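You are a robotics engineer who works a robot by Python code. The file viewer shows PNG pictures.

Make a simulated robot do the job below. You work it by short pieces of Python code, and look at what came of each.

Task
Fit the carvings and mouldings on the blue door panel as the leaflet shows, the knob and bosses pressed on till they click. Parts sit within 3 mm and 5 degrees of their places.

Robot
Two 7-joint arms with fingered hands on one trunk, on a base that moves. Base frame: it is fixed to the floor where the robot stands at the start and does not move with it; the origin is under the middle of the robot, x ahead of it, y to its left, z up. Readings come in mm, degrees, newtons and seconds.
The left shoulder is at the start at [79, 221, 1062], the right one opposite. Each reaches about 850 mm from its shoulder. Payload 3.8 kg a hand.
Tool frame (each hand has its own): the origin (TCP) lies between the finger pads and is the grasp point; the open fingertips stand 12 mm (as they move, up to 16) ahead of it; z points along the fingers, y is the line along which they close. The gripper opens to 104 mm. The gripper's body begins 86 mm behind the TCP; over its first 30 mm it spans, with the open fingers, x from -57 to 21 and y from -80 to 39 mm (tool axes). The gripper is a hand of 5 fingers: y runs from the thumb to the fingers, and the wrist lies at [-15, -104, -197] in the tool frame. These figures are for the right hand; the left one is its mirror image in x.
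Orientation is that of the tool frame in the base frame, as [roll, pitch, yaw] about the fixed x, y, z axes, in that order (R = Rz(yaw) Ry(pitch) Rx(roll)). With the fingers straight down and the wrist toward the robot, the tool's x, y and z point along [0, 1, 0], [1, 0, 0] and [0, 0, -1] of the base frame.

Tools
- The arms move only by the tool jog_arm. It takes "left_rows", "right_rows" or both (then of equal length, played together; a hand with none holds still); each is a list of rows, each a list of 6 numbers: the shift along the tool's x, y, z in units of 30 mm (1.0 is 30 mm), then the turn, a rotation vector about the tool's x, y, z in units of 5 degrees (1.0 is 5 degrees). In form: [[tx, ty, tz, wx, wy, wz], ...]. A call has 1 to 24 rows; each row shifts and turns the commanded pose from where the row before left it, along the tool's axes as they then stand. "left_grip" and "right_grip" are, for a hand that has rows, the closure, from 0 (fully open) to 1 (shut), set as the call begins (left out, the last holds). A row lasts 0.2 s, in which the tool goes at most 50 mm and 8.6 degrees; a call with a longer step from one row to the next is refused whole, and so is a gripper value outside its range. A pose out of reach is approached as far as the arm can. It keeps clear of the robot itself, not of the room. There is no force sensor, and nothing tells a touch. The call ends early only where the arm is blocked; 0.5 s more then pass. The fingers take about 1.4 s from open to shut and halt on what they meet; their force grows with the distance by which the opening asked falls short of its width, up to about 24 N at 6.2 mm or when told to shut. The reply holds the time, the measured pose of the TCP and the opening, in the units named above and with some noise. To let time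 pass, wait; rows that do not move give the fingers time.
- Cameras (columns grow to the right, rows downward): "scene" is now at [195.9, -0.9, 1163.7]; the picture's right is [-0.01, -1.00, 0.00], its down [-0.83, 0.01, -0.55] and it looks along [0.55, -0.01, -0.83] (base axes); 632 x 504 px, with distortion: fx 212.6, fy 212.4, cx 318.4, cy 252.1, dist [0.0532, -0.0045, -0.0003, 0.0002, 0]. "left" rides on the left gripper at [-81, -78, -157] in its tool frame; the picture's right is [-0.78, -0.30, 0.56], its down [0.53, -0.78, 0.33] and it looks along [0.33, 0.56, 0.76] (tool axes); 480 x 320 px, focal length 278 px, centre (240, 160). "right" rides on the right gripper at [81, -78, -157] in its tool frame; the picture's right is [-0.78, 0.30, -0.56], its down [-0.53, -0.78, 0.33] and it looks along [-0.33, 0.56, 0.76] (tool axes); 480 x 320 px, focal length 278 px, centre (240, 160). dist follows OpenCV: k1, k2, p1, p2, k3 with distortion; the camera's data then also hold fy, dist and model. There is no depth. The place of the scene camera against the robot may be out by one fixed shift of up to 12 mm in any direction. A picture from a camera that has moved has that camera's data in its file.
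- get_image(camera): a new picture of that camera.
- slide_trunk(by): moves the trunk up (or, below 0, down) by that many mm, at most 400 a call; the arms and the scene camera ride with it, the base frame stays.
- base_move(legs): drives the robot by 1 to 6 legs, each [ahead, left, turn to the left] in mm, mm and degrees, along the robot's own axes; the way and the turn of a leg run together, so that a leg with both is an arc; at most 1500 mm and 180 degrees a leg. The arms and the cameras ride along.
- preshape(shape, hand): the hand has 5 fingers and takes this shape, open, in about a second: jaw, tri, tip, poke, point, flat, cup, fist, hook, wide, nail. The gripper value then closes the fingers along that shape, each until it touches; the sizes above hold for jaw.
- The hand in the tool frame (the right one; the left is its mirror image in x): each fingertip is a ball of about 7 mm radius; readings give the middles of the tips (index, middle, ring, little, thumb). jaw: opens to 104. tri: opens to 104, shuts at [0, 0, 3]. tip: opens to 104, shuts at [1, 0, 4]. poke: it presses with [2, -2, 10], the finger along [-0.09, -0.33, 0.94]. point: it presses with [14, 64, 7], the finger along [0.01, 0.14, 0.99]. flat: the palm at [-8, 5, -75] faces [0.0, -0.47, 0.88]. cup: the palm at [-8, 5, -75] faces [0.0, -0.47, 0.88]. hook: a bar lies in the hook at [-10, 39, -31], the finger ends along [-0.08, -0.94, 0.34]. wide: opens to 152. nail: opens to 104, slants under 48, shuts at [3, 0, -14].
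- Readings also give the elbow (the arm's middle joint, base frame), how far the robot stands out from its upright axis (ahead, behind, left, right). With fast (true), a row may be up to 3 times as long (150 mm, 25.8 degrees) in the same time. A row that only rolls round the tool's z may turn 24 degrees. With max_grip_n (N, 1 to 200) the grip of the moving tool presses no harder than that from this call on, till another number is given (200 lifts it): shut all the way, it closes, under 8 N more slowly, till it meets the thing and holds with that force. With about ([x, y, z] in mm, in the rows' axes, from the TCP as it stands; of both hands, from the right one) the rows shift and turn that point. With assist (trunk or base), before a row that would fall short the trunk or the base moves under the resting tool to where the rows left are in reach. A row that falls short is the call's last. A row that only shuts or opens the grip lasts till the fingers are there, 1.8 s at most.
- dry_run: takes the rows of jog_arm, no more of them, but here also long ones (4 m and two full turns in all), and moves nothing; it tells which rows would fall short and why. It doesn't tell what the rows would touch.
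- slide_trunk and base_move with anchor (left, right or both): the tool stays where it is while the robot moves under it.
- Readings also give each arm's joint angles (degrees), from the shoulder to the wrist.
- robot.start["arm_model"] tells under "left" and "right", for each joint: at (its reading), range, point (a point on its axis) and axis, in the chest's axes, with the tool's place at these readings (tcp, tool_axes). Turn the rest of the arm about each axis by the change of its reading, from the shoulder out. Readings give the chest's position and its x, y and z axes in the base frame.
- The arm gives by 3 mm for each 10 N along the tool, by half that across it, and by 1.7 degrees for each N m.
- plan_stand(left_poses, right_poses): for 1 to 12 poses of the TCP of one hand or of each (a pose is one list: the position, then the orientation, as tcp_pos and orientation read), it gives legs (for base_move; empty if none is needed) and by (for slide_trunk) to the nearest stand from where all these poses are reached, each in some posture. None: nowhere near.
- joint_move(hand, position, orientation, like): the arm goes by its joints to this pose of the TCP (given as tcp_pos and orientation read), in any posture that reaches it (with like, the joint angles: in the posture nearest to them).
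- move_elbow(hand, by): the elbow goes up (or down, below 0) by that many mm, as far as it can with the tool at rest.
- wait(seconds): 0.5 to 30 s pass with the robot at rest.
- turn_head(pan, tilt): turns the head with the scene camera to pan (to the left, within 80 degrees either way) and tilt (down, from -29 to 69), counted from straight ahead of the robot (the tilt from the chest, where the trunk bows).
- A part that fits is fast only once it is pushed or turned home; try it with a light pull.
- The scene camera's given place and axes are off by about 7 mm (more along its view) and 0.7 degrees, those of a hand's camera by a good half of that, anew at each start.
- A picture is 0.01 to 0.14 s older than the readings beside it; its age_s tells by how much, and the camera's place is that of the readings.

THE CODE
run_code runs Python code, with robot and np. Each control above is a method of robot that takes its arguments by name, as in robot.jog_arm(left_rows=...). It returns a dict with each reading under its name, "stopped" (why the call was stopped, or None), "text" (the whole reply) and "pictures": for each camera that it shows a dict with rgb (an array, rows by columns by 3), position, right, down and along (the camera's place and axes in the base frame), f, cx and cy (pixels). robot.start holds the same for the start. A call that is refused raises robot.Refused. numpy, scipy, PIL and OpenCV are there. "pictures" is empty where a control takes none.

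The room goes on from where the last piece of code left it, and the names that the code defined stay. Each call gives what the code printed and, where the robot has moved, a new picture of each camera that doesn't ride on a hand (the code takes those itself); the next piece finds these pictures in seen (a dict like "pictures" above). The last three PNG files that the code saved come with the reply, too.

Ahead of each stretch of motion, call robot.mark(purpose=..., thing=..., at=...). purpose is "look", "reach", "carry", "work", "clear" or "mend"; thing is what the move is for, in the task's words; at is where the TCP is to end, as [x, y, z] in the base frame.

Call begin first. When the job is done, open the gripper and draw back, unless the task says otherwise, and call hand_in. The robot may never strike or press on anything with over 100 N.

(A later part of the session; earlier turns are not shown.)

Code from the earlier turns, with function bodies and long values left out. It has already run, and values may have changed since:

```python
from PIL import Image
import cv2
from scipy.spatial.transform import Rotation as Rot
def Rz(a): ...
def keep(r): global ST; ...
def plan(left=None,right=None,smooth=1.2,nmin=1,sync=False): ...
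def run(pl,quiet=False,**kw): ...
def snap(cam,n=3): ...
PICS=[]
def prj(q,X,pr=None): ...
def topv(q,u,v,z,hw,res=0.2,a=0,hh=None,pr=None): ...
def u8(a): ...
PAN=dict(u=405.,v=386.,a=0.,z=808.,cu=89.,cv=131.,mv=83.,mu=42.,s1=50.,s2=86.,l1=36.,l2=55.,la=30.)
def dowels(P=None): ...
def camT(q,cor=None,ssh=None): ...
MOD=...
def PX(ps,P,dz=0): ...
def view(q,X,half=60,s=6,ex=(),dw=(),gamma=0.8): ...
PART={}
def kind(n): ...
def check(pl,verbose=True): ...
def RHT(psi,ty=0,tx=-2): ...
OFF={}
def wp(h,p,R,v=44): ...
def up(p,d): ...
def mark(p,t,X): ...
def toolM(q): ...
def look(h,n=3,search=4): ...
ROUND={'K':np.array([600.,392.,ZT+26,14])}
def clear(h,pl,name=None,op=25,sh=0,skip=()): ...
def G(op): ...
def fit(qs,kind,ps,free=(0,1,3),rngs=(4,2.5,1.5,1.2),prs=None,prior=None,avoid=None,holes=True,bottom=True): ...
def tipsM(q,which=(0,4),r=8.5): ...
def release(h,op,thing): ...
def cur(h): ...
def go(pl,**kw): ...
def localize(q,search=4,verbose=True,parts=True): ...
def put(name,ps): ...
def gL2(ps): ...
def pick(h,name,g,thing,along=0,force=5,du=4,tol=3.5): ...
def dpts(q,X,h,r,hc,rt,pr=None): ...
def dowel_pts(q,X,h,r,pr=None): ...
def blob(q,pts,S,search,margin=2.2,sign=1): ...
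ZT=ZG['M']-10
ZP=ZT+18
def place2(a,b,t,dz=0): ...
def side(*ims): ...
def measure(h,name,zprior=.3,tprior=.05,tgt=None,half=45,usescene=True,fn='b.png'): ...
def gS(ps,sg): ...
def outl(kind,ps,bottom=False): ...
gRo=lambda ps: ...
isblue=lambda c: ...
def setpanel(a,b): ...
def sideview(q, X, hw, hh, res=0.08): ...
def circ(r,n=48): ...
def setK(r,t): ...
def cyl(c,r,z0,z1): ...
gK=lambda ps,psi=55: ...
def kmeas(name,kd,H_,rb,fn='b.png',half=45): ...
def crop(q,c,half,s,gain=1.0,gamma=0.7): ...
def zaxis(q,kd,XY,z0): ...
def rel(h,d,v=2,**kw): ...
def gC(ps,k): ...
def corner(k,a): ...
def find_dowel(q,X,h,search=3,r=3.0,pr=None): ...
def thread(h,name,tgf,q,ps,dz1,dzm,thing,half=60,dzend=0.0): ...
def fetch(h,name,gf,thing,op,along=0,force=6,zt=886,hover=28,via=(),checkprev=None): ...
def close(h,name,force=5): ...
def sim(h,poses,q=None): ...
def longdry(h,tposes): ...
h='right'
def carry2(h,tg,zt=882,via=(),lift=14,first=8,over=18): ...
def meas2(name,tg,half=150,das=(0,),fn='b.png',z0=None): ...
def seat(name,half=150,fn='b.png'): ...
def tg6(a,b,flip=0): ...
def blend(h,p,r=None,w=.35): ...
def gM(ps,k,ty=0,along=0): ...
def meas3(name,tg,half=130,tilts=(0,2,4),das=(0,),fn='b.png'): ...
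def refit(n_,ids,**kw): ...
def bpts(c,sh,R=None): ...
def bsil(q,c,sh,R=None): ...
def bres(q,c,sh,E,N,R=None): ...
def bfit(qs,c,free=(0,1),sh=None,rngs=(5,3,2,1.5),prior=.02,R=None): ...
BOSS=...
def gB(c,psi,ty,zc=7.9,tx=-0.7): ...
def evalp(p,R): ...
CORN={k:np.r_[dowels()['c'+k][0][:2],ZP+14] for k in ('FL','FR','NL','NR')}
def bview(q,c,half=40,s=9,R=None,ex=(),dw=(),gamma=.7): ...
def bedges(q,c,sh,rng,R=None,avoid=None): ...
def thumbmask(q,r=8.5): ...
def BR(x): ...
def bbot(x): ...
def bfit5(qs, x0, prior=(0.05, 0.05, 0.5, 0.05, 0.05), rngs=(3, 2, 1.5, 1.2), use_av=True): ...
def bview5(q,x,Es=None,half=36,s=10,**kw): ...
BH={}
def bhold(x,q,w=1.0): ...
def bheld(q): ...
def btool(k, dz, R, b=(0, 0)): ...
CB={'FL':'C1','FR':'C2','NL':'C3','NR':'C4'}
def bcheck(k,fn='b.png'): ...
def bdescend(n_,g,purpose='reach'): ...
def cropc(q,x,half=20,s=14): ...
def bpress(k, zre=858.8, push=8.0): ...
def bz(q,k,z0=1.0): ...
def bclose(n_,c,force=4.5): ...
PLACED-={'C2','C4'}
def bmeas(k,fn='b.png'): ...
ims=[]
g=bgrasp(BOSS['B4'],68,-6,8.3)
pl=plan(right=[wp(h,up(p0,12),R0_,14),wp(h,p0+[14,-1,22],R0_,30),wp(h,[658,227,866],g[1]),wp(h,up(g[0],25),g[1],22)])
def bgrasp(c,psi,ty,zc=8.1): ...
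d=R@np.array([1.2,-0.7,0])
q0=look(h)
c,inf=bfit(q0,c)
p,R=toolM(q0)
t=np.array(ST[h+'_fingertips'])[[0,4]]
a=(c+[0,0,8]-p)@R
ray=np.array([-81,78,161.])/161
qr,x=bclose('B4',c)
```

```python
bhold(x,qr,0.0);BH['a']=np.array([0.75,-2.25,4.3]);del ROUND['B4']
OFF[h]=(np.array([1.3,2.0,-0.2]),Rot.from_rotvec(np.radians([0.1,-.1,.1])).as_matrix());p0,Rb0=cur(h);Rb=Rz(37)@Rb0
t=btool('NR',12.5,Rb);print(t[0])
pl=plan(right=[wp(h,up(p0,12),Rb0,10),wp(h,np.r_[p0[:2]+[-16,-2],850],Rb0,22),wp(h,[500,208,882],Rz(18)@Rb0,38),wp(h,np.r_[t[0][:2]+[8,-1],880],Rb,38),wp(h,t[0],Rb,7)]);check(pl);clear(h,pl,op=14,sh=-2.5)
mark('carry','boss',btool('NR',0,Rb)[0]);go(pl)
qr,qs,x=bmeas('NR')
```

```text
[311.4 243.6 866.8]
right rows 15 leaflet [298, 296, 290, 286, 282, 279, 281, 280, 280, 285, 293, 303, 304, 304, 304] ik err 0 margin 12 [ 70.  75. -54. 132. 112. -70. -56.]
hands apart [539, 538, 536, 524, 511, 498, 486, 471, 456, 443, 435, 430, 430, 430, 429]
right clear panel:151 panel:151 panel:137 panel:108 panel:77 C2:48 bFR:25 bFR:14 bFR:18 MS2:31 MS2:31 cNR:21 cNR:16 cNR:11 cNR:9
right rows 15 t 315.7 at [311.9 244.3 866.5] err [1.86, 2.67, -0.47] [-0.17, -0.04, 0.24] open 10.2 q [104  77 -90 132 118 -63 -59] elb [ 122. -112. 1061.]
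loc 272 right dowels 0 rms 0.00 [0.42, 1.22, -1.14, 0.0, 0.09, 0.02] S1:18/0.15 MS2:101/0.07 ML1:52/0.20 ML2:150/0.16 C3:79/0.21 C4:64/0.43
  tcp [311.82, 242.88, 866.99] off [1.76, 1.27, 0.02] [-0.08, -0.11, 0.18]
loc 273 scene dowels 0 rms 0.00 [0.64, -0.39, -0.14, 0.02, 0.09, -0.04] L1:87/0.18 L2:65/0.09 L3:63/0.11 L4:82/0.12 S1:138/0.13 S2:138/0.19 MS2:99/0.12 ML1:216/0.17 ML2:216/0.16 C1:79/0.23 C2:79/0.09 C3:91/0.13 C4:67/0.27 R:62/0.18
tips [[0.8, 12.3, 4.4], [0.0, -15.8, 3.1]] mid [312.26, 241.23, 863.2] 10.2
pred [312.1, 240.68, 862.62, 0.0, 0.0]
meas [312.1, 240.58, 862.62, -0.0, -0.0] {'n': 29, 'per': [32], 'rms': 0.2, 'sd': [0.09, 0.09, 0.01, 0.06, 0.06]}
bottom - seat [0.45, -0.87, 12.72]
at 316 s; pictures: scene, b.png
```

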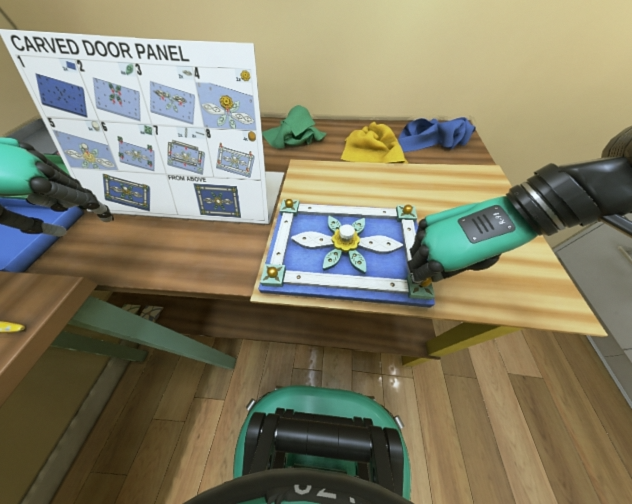

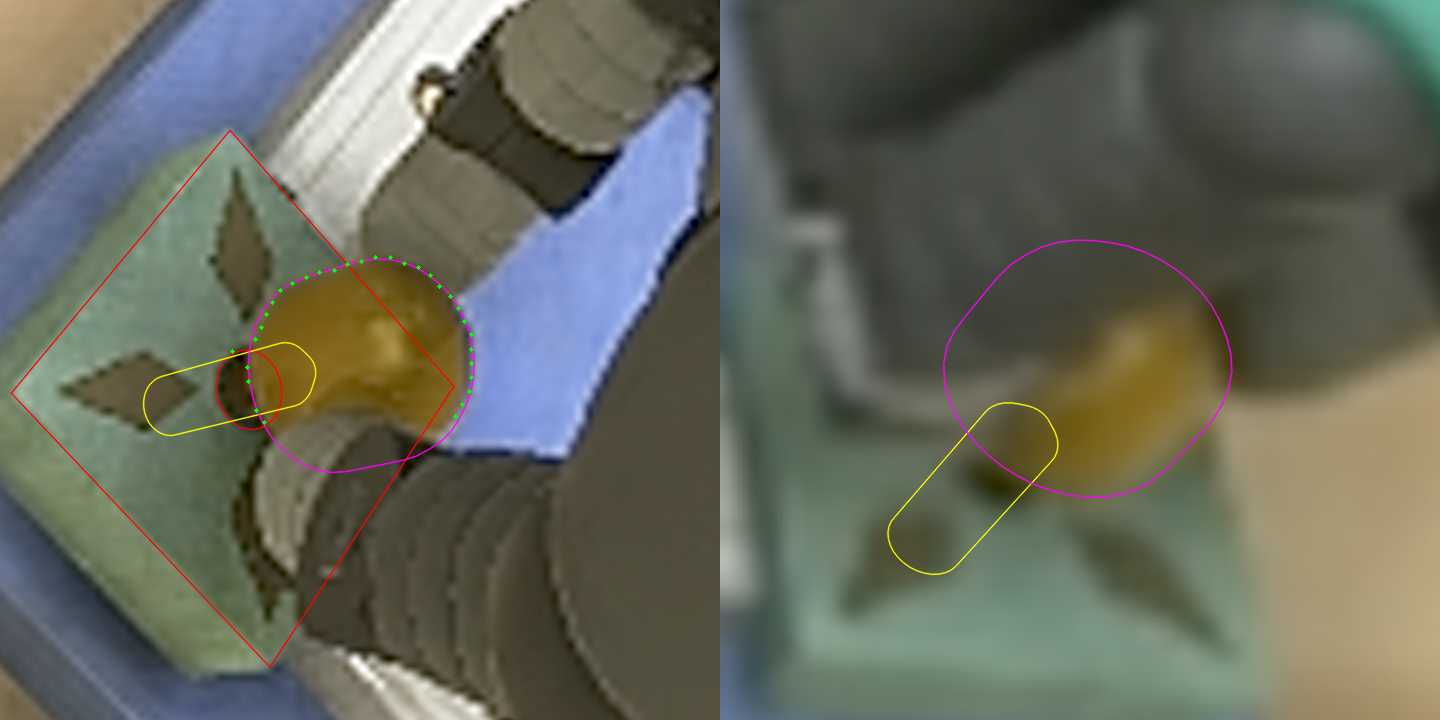

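```python
print(fit([qr],'C',PART['C4'],holes=False,bottom=False,rngs=(2,1.5,1.2),avoid=tipsM(qr)))
bhold(x,qr,0.0)
blend(h,[1.5,1.8,-0.2],[0,-.1,.1],w=.3)
Rb=cur(h)[1]
t1=btool('NR',10.3,Rb,(0,-.15));t2=btool('NR',2.6,Rb,(0,-.15))
run(plan(right=[wp(h,*t1,1.5),wp(h,*t2,2.5)],smooth=0.6))
qr,qs,x=bmeas('NR')
```

```text
(array([311.8, 240.3, 842.4,  -0.5]), {'n': 47, 'per': [57], 'rms': 0.26, 'sd': [0.09, 0.08, 0.29], 'grow': [0.48, 0.0]})
right rows 6 t 317.2 at [310.5 244.1 856.6] err [0.81, 1.92, -0.32] [-0.07, -0.01, 0.25] open 10.2 q [103  77 -91 132 117 -62 -60] elb [ 120. -111. 1062.]
loc 274 right dowels 0 rms 0.00 [-1.15, 2.16, -0.41, 0.06, -0.04, 0.05] S1:24/0.17 MS2:87/0.09 ML1:40/0.25 ML2:140/0.23 C3:77/0.22 C4:40/0.33
  tcp [311.98, 243.01, 856.28] off [2.28, 0.84, -0.64] [-0.15, -0.03, 0.24]
loc 275 scene dowels 0 rms 0.00 [0.62, -0.37, 0.01, 0.02, 0.09, -0.04] L1:85/0.16 L2:64/0.10 L3:62/0.11 L4:81/0.12 S1:137/0.14 S2:138/0.18 MS2:86/0.12 ML1:216/0.17 ML2:213/0.16 C1:78/0.24 C2:80/0.10 C3:89/0.13 C4:38/0.29 R:61/0.15
tips [[0.8, 12.3, 4.4], [0.0, -15.8, 3.1]] mid [312.41, 241.35, 852.49] 10.2
pred [312.25, 240.7, 851.91, 0.0, 0.0]
meas [312.09, 240.92, 851.91, 0.0, 0.0] {'n': 22, 'per': [28], 'rms': 0.29, 'sd': [0.12, 0.13, 0.01, 0.06, 0.06]}
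bottom - seat [0.44, -0.52, 2.02]
at 317 s; pictures: scene, b.png
```

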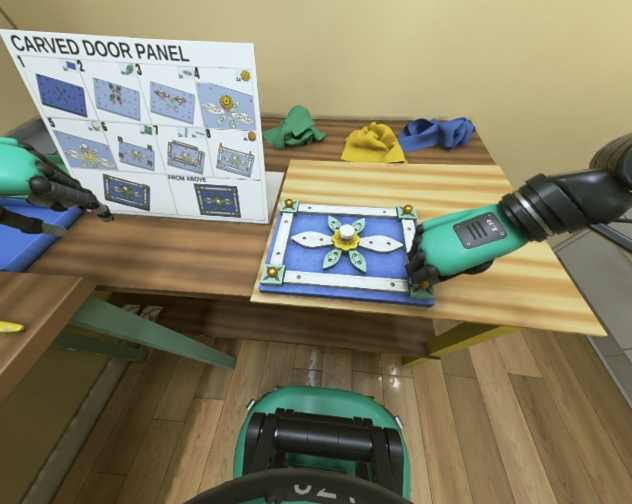

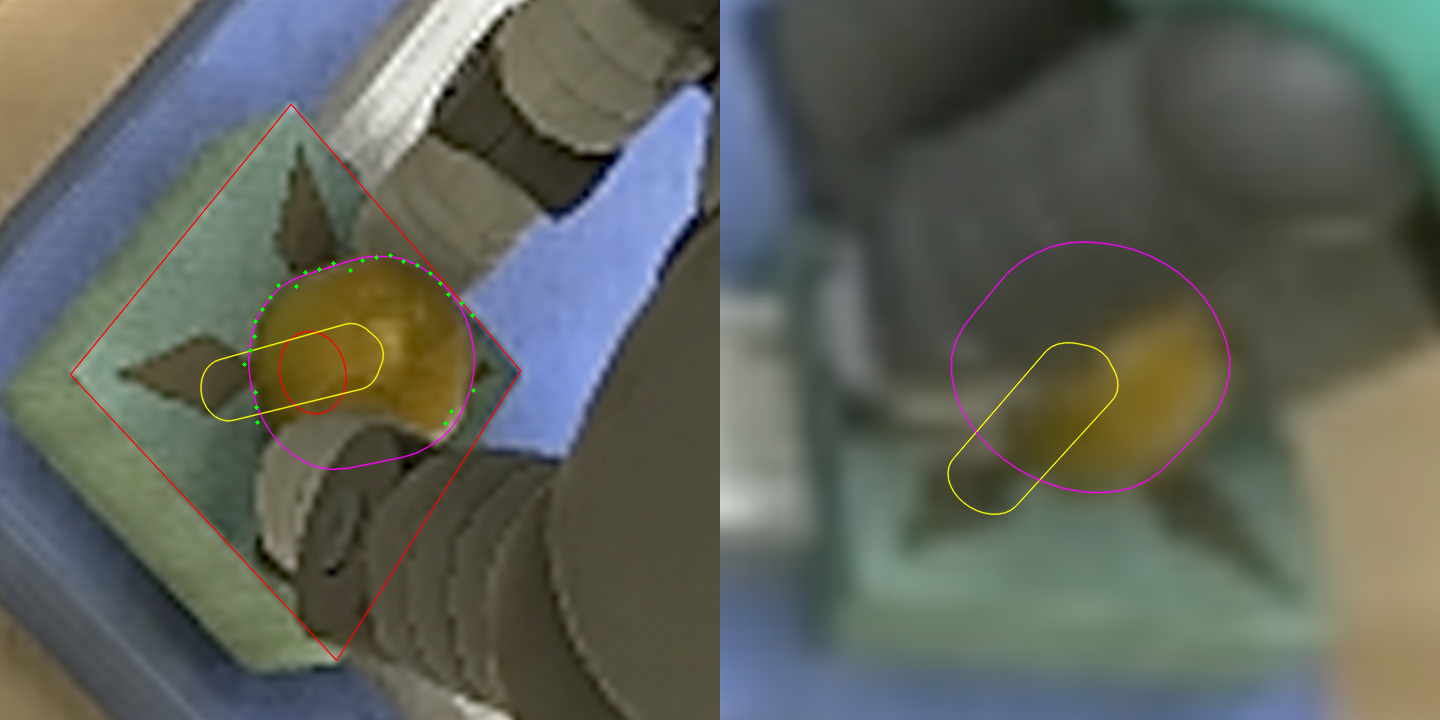

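```python
qq=bpress('NR',zre=859.4,push=8.2)
```

```text
loc 276 right dowels 0 rms 0.00 [-1.17, 2.11, -0.5, 0.05, -0.03, 0.04] S1:19/0.15 MS2:80/0.06 ML1:40/0.26 ML2:136/0.20 C3:78/0.18 C4:38/0.28
  tcp [312.13, 243.0, 856.3] off [2.43, 0.84, -0.62] [-0.14, -0.06, 0.21]
  boss - seat [0.0, 0.0, 2.14] 18 0.31 tips over block [9.7, 10.5] [[-0.3, 19.1, 4.4], [0.9, -18.8, 3.2]] 18.6
pinch 9.3 321.1
loc 277 right dowels 0 rms 0.00 [0.91, 0.86, -1.27, 0.03, 0.1, 0.0] S1:23/0.12 MS2:91/0.08 ML1:42/0.25 ML2:145/0.23 C3:77/0.21 C4:39/0.26
  tcp [312.35, 243.11, 859.16] off [2.66, 0.94, -0.45] [-0.1, -0.04, 0.22]
  boss - seat [0.0, 0.0, 1.24] 23 0.31 tips over block [12.2, 13.3] [[0.3, 11.0, 4.7], [-0.6, -15.0, 3.4]] 9.3
right rows 5 t 322.3 at [312.7 243.4 855.5] err [2.98, 1.23, 4.09] [-0.09, -0.33, 0.14] open 9.5 q [105  77 -94 131 117 -61 -60] elb [ 120. -109. 1064.]
loc 278 right dowels 0 rms 0.00 [0.49, 2.11, -0.5, -0.01, 0.03, 0.05] S1:24/0.20 MS2:89/0.08 ML1:42/0.25 ML2:142/0.24 C3:77/0.21 C4:38/0.32
  tcp [312.45, 243.18, 855.45] off [2.76, 1.01, 4.05] [-0.08, -0.29, 0.18]
  boss - seat [0.0, 0.0, 0.33] 26 0.23 tips over block [8.5, 9.4] [[0.3, 11.0, 4.7], [-1.4, -15.3, 3.7]] 9.5
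at 322 s; pictures: scene, b.png
```

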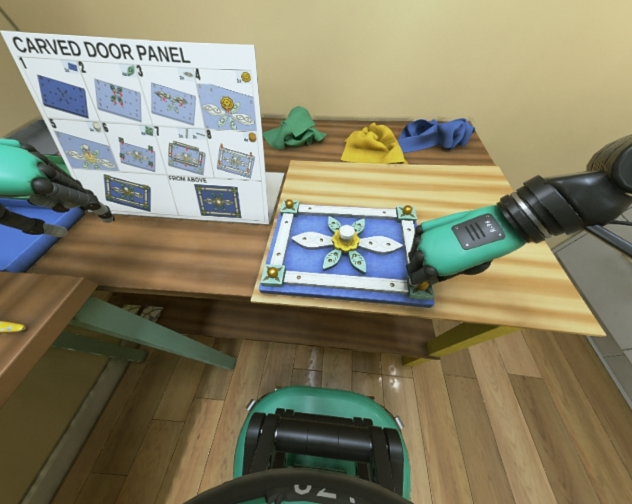

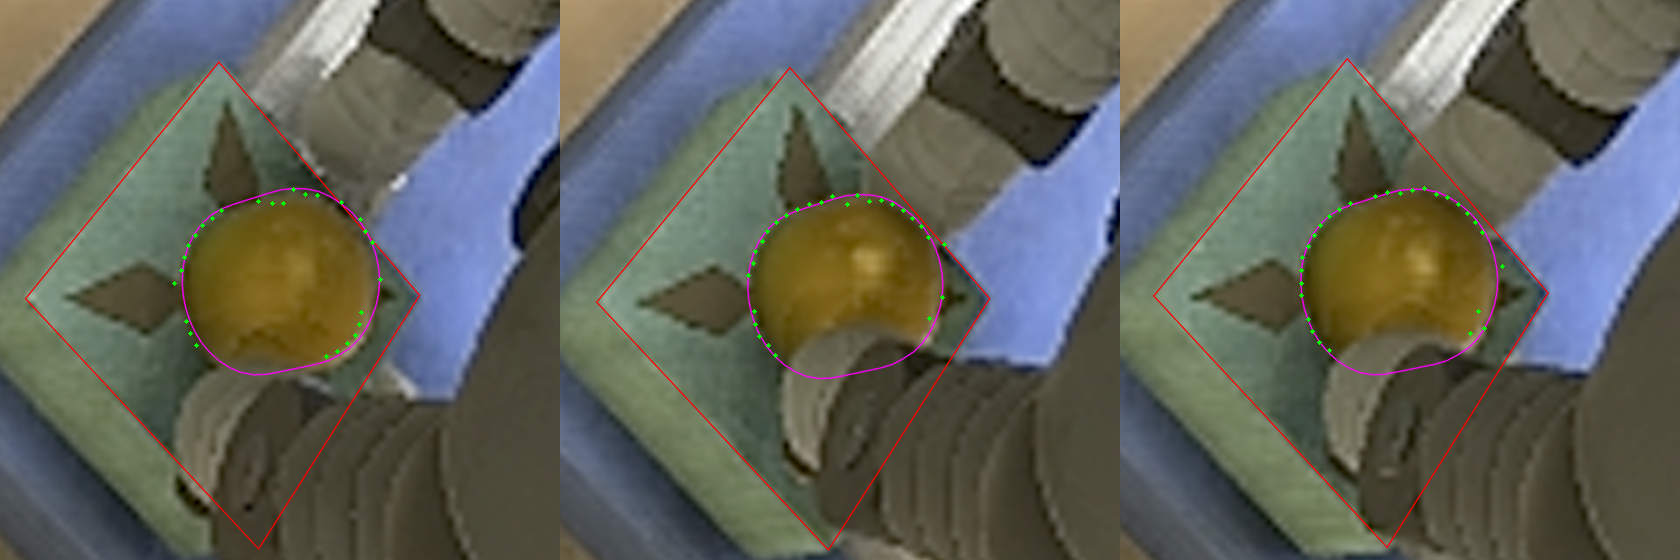

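```python
rel(h,[0,0,7.6],v=2.6)
q6,A6=bcheck('NR');Image.fromarray(A6).save('b.png')
```

```text
right rows 4 t 323.6 at [311.9 244.3 858.3] err [2.22, 2.12, -0.71] [-0.26, -0.07, 0.23] open 9.1 q [105  77 -93 132 117 -62 -60] elb [ 120. -109. 1064.]
loc 279 right dowels 0 rms 0.00 [0.34, 1.5, -0.99, -0.01, 0.0, 0.0] S1:23/0.18 MS2:91/0.10 ML1:45/0.19 ML2:144/0.22 C3:80/0.16 C4:42/0.34
  tcp [312.35, 243.31, 858.93] off [2.65, 1.14, -0.08] [-0.14, -0.04, 0.22]
  boss - seat [0.0, 0.0, 0.36] 23 0.27 tips over block [11.9, 13.9] [[0.3, 11.0, 4.7], [0.0, -15.3, 2.5]] 9.1
at 324 s; pictures: scene, b.png
```

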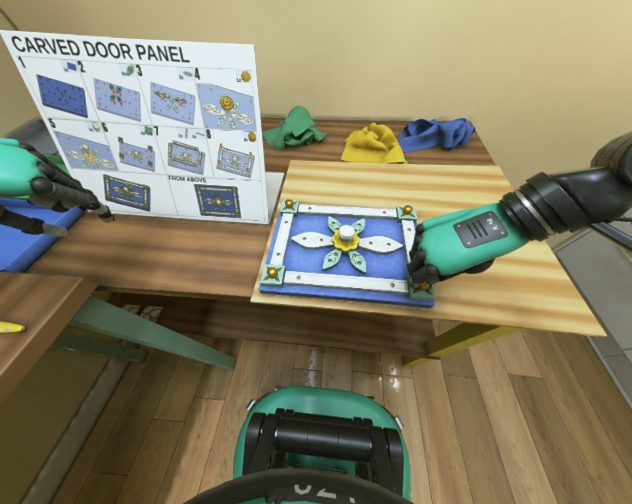

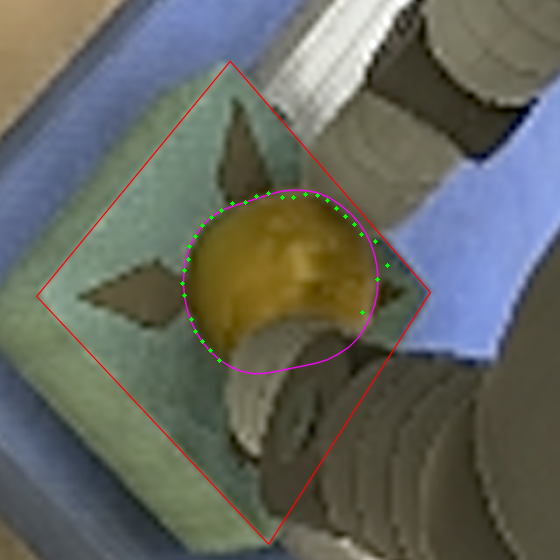

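```python
ROUND['bNR']=np.r_[CORN['NR'][:2],CORN['NR'][2]+14.6,9]
release(h,36,'boss')
q7,A7=bcheck('NR');Image.fromarray(A7).save('b.png')
pc,Rc=camT(q7);pt,Rt=toolM(q7);a_=(pc-pt)@Rt;B_=Rt.T@Rc
hand=np.float32([[205,250],[215,215],[228,170],[262,140],[300,100],[345,105],[480,205],[480,320],[395,320],[330,250],[262,280]])
pts=np.array([CORN[k]+[du,dv,0] for k in CORN for du in (-18,18) for dv in (-18,18)]+[[397,366,872]])
res=[]
for u in range(340,521,30):
  for v in range(60,181,30):
    for z in (900,930,960):
      for psi in (95,105,115,125):
        R=RHT(psi,-6,-.7);p=np.array([u,v,z]);uv=prj(q7,pts,(p+R@a_,R@B_))
        m=min(uv[:,0].min(),480-uv[:,0].max(),uv[:,1].min(),320-uv[:,1].max(),min(-cv2.pointPolygonTest(hand,tuple(map(float,w)),True) for w in uv))
        res.append((round(m),round(np.linalg.norm(p-pt)),u,v,z,psi))
print(sorted([r for r in res if r[0]>4],key=lambda r:r[1])[:12],max(res))
```

```text
open 37.3 325.5
loc 280 right dowels 0 rms 0.00 [0.35, 1.39, -1.18, -0.02, 0.01, -0.01] MS2:71/0.08 ML1:44/0.19 ML2:140/0.20 C3:77/0.22 C4:49/0.24
  tcp [312.37, 243.13, 859.12] off [2.67, 0.96, 0.11] [-0.13, -0.03, 0.22]
  boss - seat [0.0, 0.0, 0.4] 26 0.21 tips over block [13.8, 14.1] [[0.1, 26.4, 3.2], [-1.7, -27.1, 2.6]] 37.3
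[] (-1, 239, 520, 180, 960, 115)
at 325 s; pictures: scene, b.png
```

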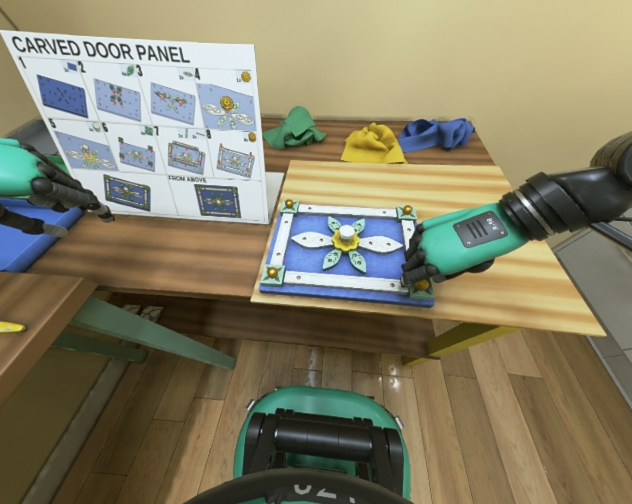

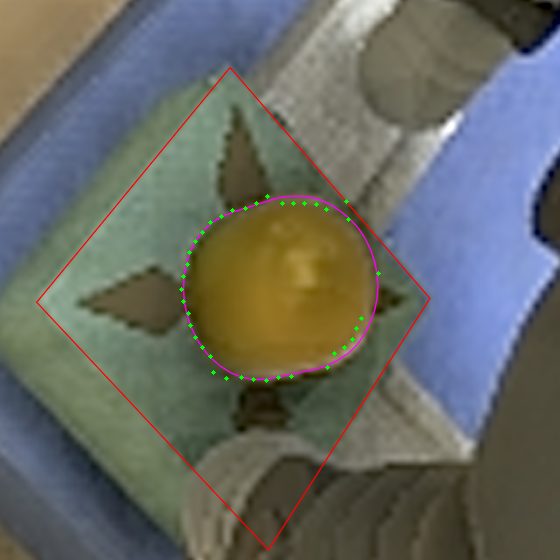

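```python
pts=np.array([CORN[k]+[0,0,7] for k in CORN]+[[397,366,872]])
res=[]
for u in range(340,541,20):
  for v in range(60,181,20):
    for z in (920,940,960):
      for psi in (95,105,115):
        R=RHT(psi,-6,-.7);p=np.array([u,v,z]);uv=prj(q7,pts,(p+R@a_,R@B_))
        m=min(uv[:,0].min(),480-uv[:,0].max(),uv[:,1].min(),320-uv[:,1].max(),min(-cv2.pointPolygonTest(hand,tuple(map(float,w)),True) for w in uv))
        res.append((round(m),round(np.linalg.norm(p-pt)),u,v,z,psi))
ok_=sorted([r for r in res if r[0]>9],key=lambda r:r[1]);print(ok_[:8],max(res))
_,_,u,v,z,psi=(ok_[0] if ok_ else max(res))
p0,R0_=cur(h);Rf=RHT(psi,-6,-.7)
pl=plan(right=[wp(h,up(p0,14),R0_,14),wp(h,p0+[14,-10,38],R0_,30),wp(h,[u,v,z],Rf)]);check(pl);clear(h,pl,op=60)
```

```text
[(11, 268, 500, 80, 960, 115), (10, 281, 500, 60, 960, 115)] (11, 268, 500, 80, 960, 115)
right rows 9 leaflet [302, 308, 318, 333, 350, 369, 391, 412, 420] ik err 0 margin 12 [ 115.   55.  -91.   65.  131. -101.  -98.]
hands apart [429, 432, 444, 471, 499, 530, 562, 594, 605]
right clear ML2:11 ML2:19 bNR:26 bNR:38 bNR:63 MS2:83 C2:105 bFR:121 bFR:140
at 325 s; pictures: none, as the robot has not moved
```

```python
clear(h,pl,op=80)
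mark('clear','boss',[u,v,z]);go(pl,right_grip=G(80))
PLACED-={'MS1'}
qr=look(h,6);qs=look('scene',6);ql=snap('left',6);localize(ql,4)
Image.fromarray(qr['rgb']).resize((1440,960),Image.BICUBIC).save('a.png')
A=topv(qs,397.4,365.9,838,175,res=0.25,hh=130);A=u8(A*255 if A.max()<=2 else A);Image.fromarray(A).save('b.png')
```

```text
right clear ML2:11 ML2:19 bNR:33 bNR:40 bNR:60 MS2:80 MS2:101 bFR:115 bFR:134
right rows 9 t 327.8 at [498.7  79.9 959.5] err [1.34, 0.83, -0.39] [0.09, -0.03, 0.14] open 80.8 q [ 114   54  -88   65  130 -102  -98] elb [ 221.  -53. 1093.]
loc 281 right dowels 0 rms 0.00 [-0.61, 1.95, -1.31, -0.0, -0.09, -0.0] L1:88/0.19 L2:76/0.23 L3:90/0.11 L4:70/0.21 S1:140/0.10 S2:98/0.57 MS1:184/0.30 MS2:184/0.16 ML1:94/0.22 ML2:207/0.17 C1:83/0.17 C2:32/0.11 C3:78/0.21 C4:81/0.16 R:75/0.20
  tcp [499.49, 79.43, 960.86] off [2.16, 0.39, 0.98] [0.04, 0.07, 0.21]
loc 282 scene dowels 0 rms 0.00 [0.6, -0.46, -0.02, 0.03, 0.11, -0.05] L1:83/0.12 L2:68/0.09 L3:64/0.13 L4:80/0.13 S1:138/0.11 S2:138/0.22 MS1:116/0.11 MS2:182/0.16 ML1:216/0.15 ML2:216/0.16 C1:76/0.22 C2:78/0.15 C3:93/0.15 C4:93/0.13 R:62/0.12
loc 283 left dowels 0 rms 0.00 [-0.65, -0.56, -0.0, 0.02, -0.05, -0.0] MS1:115/0.22 ML1:57/0.23 C1:64/0.16
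at 328 s; pictures: scene, a.png, b.png
```

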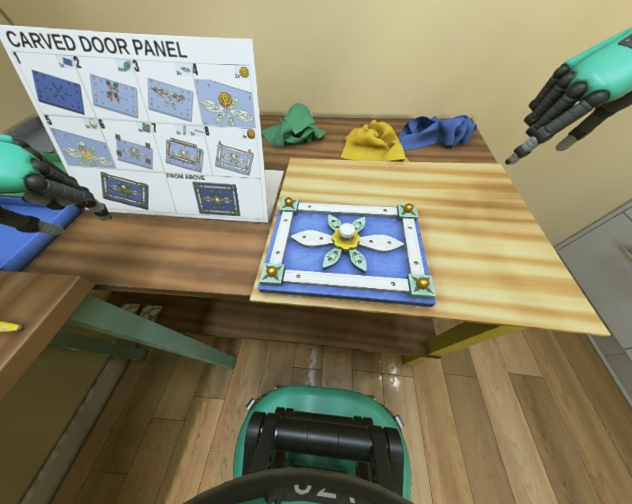

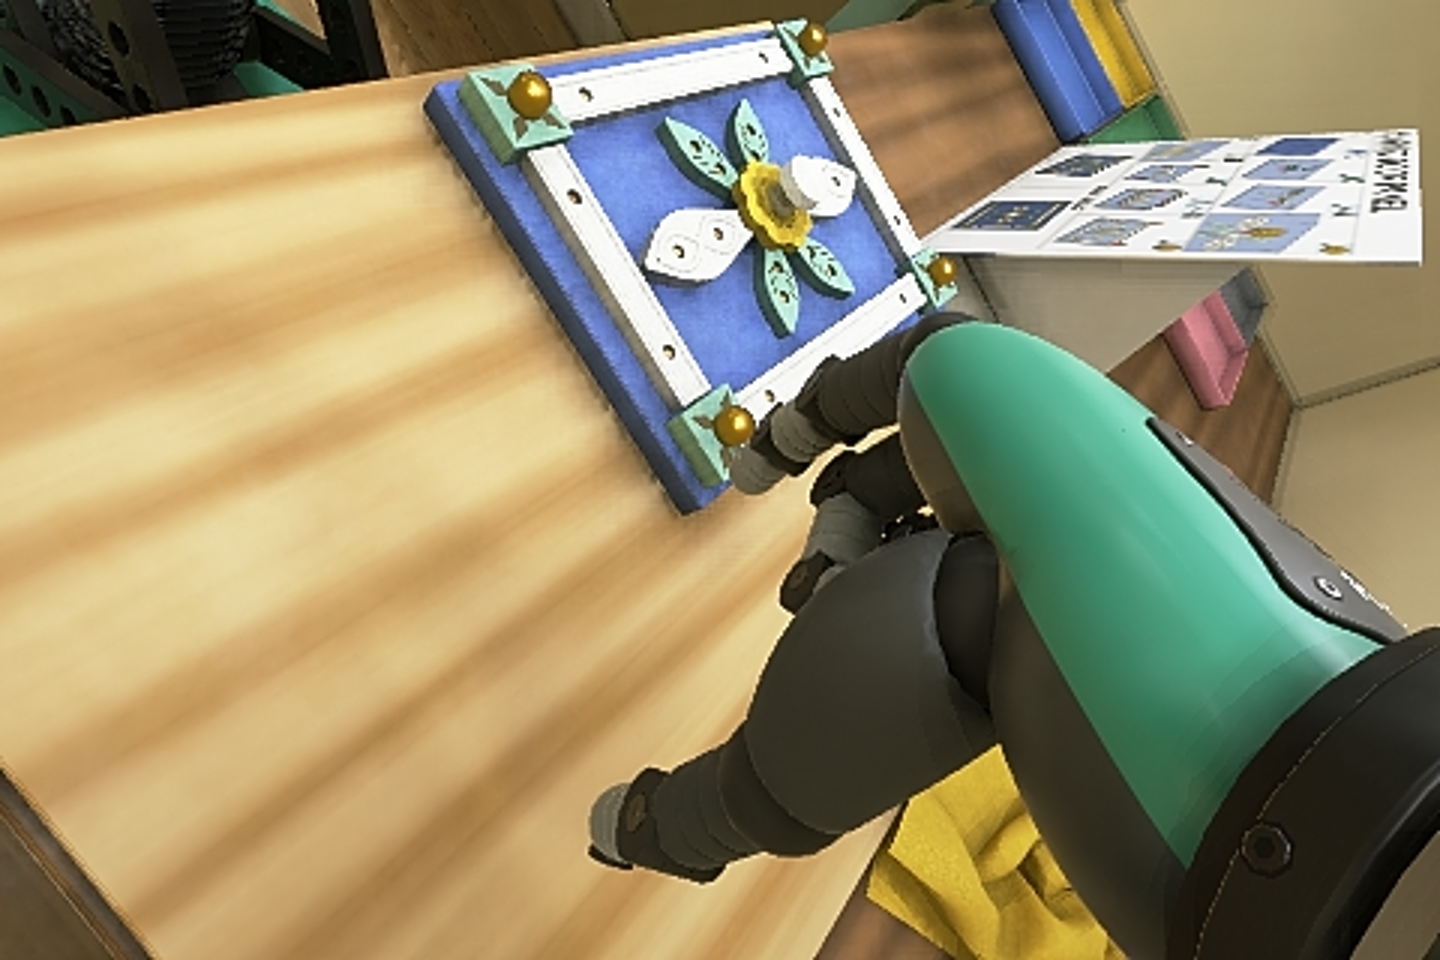

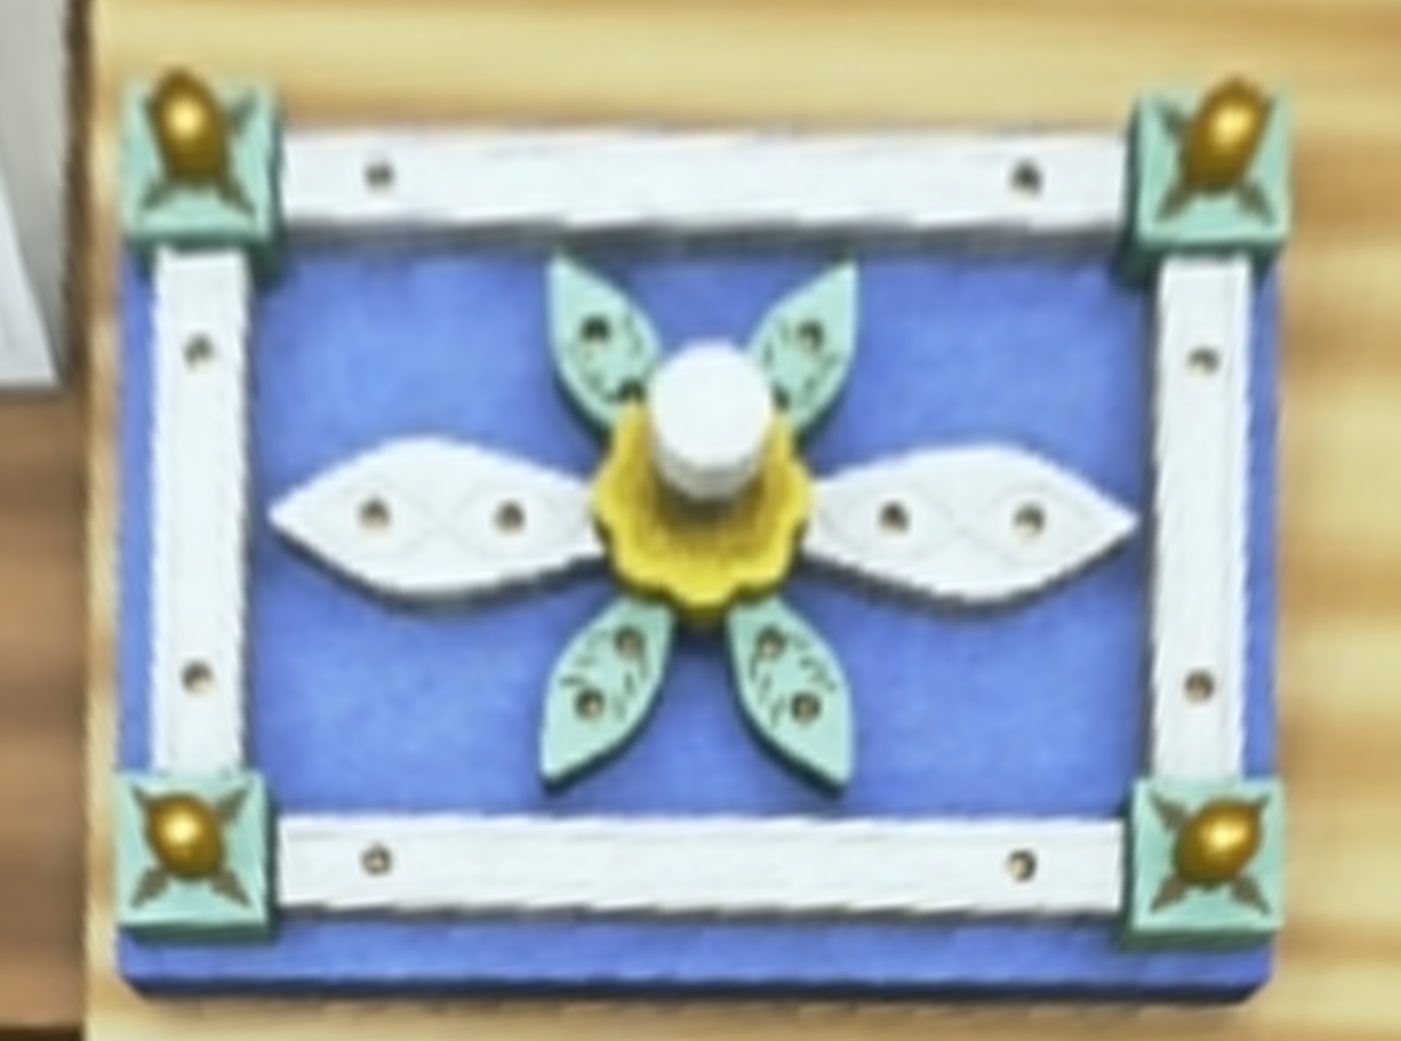

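```python
D=dowels();print(list(D))
def nominal(n_):
    k=kind(n_);p=PART[n_];Hs=PX(p,np.array(MOD[k]['holes']))
    near=[min(D.values(),key=lambda d:np.linalg.norm(d[0][:2]-h_[:2]))[0] for h_ in Hs]
    if len(near)==1: return np.r_[near[0][:2],round((p[3]-PAN['a'])/45)*45+PAN['a']]
    d=near[0]-near[1];dl=np.array(MOD[k]['holes'][0])-MOD[k]['holes'][1];a=np.degrees(np.arctan2(d[1],d[0])-np.arctan2(dl[1],dl[0]))
    m=np.mean(MOD[k]['holes'],0);c=(near[0]+near[1])[:2]/2-(Rz(a)[:2,:2]@m);return np.r_[c,a]
for n_ in PART:
    if n_=='K': continue
    k=kind(n_);p_,inf=fit([qr,qs],k,PART[n_],free=(0,1,2,3),rngs=(2,1.5,1.2),holes=k not in('C','R'),bottom=False,avoid=tipsM(qr))
    nm=nominal(n_);da=(p_[3]-nm[2]+180)%360-180
    print('%-4s off %.1f mm  yaw %+.1f  top over panel %.1f'%(n_,np.linalg.norm(p_[:2]-nm[:2]),da,p_[2]-ZP),inf['per'],inf['rms'])
print('knob',zaxis(qr,'K',[397.44,365.9],872),zaxis(qs,'K',[397.44,365.9],872))
ims=[]
for k in CORN:
    out=[]
    for q in (qr,qs):
        c,inf=bfit(q,CORN[k]+[0,0,.8],free=(2,),rngs=(3,2,1.5,1.2),prior=.01);out.append((round(c[2]-CORN[k][2],2),inf['n']))
    print('boss',k,out)
    d=np.linalg.norm(camT(qr)[0]-CORN[k]);half=int(278*22/d)
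    A=bview(qr,CORN[k],half,16,ex=outl('C',PART[CB[k]])[:1]);ims.append(cv2.resize(A,(420,420),interpolation=cv2.INTER_AREA))
side(*ims).save('a.png')
Image.fromarray(view(qr,[397.4,365.9,850],30,12,outl('K',np.r_[397.44,365.9,871.7,0])[:1]+outl('R',PART['R'])[:1])).save('b.png')
```

```text
['ctr', 'cFL', 'mlFL', 'msFL', 'l1FL', 'l2FL', 'cFR', 'mlFR', 'msFR', 'l1FR', 'l2FR', 'cNL', 'mlNL', 'msNL', 'l1NL', 'l2NL', 'cNR', 'mlNR', 'msNR', 'l1NR', 'l2NR', 's1L', 's2L', 's1R', 's2R']
L1   off 0.6 mm  yaw -0.2  top over panel 9.9 [90, 86] 0.14
L2   off 0.8 mm  yaw +0.3  top over panel 10.0 [74, 67] 0.14
L3   off 0.6 mm  yaw +0.2  top over panel 10.0 [90, 65] 0.14
L4   off 0.7 mm  yaw -2.3  top over panel 10.0 [71, 79] 0.15
S1   off 0.4 mm  yaw -0.5  top over panel 9.9 [140, 138] 0.14
S2   off 0.7 mm  yaw -0.6  top over panel 9.8 [96, 138] 0.16
MS1  off 0.8 mm  yaw -0.1  top over panel 9.8 [184, 116] 0.19
MS2  off 0.5 mm  yaw -0.4  top over panel 10.0 [184, 180] 0.13
ML1  off 0.3 mm  yaw -0.0  top over panel 10.3 [115, 216] 0.15
ML2  off 0.8 mm  yaw -0.0  top over panel 9.7 [206, 216] 0.18
C1   off 0.6 mm  yaw -1.0  top over panel 14.2 [75, 77] 0.15
C2   off 0.9 mm  yaw +0.3  top over panel 14.2 [28, 77] 0.14
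C3   off 0.8 mm  yaw +0.6  top over panel 13.4 [74, 93] 0.15
C4   off 0.7 mm  yaw +0.1  top over panel 13.9 [80, 92] 0.16
R    off 0.4 mm  yaw +0.2  top over panel 18.3 [75, 62] 0.16
Traceback (most recent call last):
  File "code186", line 13, in <module>
    print('knob',zaxis(qr,'K',[397.44,365.9],872),zaxis(qs,'K',[397.44,365.9],872))
                                                  ~~~~~^^^^^^^^^^^^^^^^^^^^^^^^^^^
  File "code68", line 3, in zaxis
    p_,inf=fit([q],kd,np.r_[XY[:2],z0,0],free=(2,),avoid=tipsM(q),rngs=(3,2,1.5,1.2));return round(float(p_[2]),2),inf['n'],inf['rms']
                                                         ~~~~~^^^
  File "code37", line 56, in tipsM
    p,R=toolM(q);return [(p+R@np.array(ST[q['cam']+'_fingertips'][j]),r) for j in which]
        ~~~~~^^^
  File "code25", line 33, in toolM
    h=q['cam'];p,R=camT(q);c=COR[h];a,B=CT[h]
                                        ~~^^^
KeyError: 'scene'
at 328 s; pictures: none, as the robot has not moved
```

```python
print('knob',zaxis(qr,'K',[397.44,365.9],872),fit([qs],'K',np.r_[397.44,365.9,872,0],free=(2,),rngs=(2,1.5,1.2))[0][2])
ims=[]
for k in CORN:
    out=[]
    for q in (qr,qs):
        c,inf=bfit(q,CORN[k]+[0,0,.8],free=(2,),rngs=(3,2,1.5,1.2),prior=.01);out.append((round(c[2]-CORN[k][2],2),inf['n']))
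    print('boss',k,out)
    d=np.linalg.norm(camT(qr)[0]-CORN[k]);half=int(278*24/d)
    A=bview(qr,CORN[k],half,16,ex=outl('C',PART[CB[k]])[:1]);ims.append(cv2.resize(A,(420,420),interpolation=cv2.INTER_AREA))
side(*ims).save('a.png')
Image.fromarray(view(qr,[397.4,365.9,850],30,12,outl('K',np.r_[397.44,365.9,871.7,0])[:1]+outl('R',PART['R'])[:1])).save('b.png')
s0=[q for q in PICS if q['cam']=='scene'][0];side(s0['rgb'],qs['rgb']).save('c.png')
```

```text
knob (872.15, 45, 0.16) 871.8015241436415
boss FL [(np.float64(0.38), 27), (np.float64(0.83), 24)]
boss FR [(np.float64(0.67), 45), (np.float64(1.08), 28)]
boss NL [(np.float64(0.46), 31), (np.float64(0.93), 40)]
boss NR [(np.float64(0.56), 46), (np.float64(0.28), 46)]
at 328 s; pictures: a.png, b.png, c.png
```

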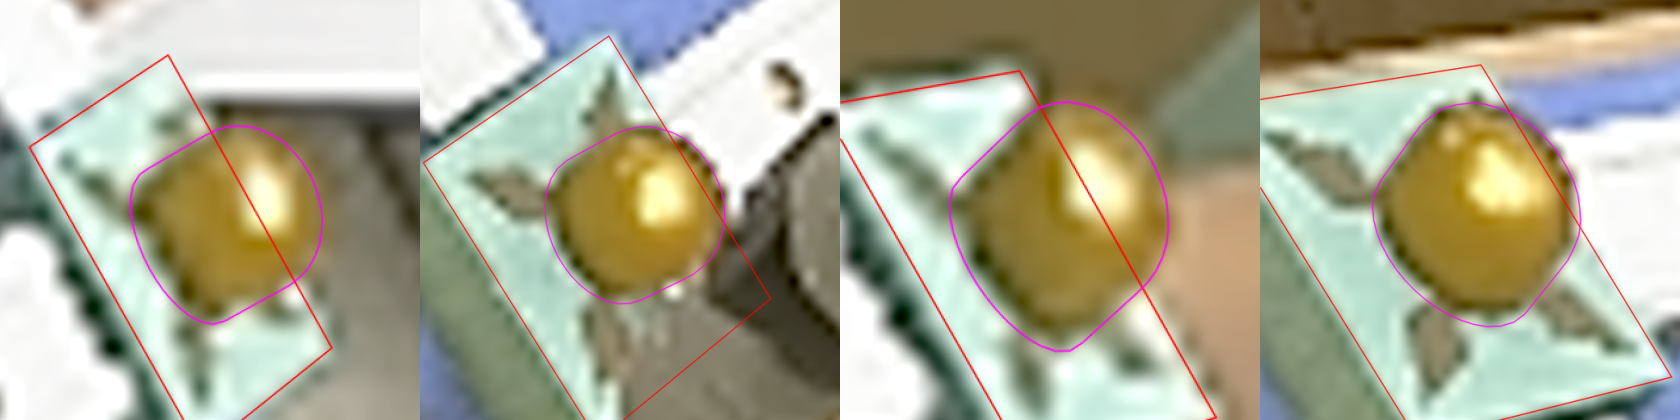

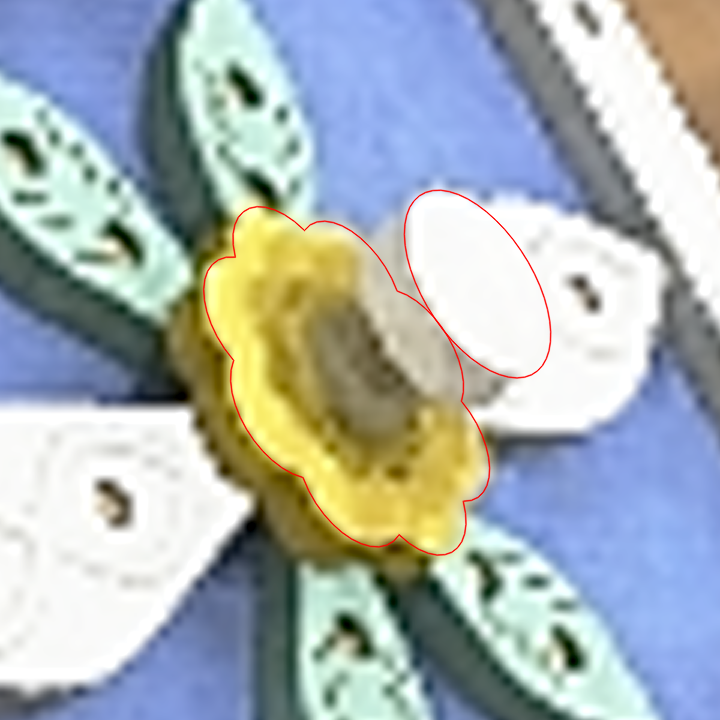

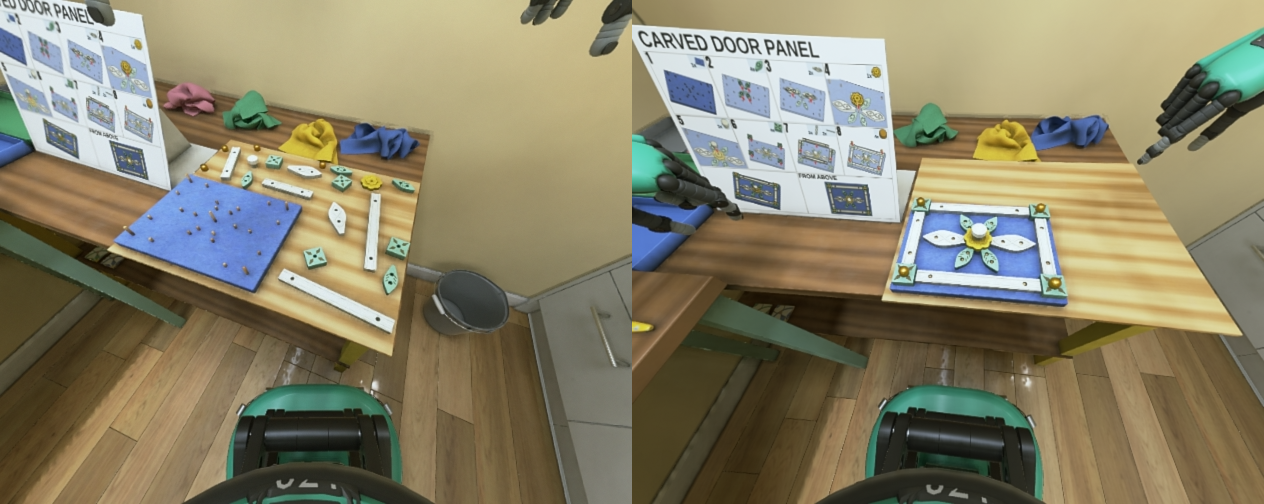

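Request:
hand_in()

```text
Handed in.
```

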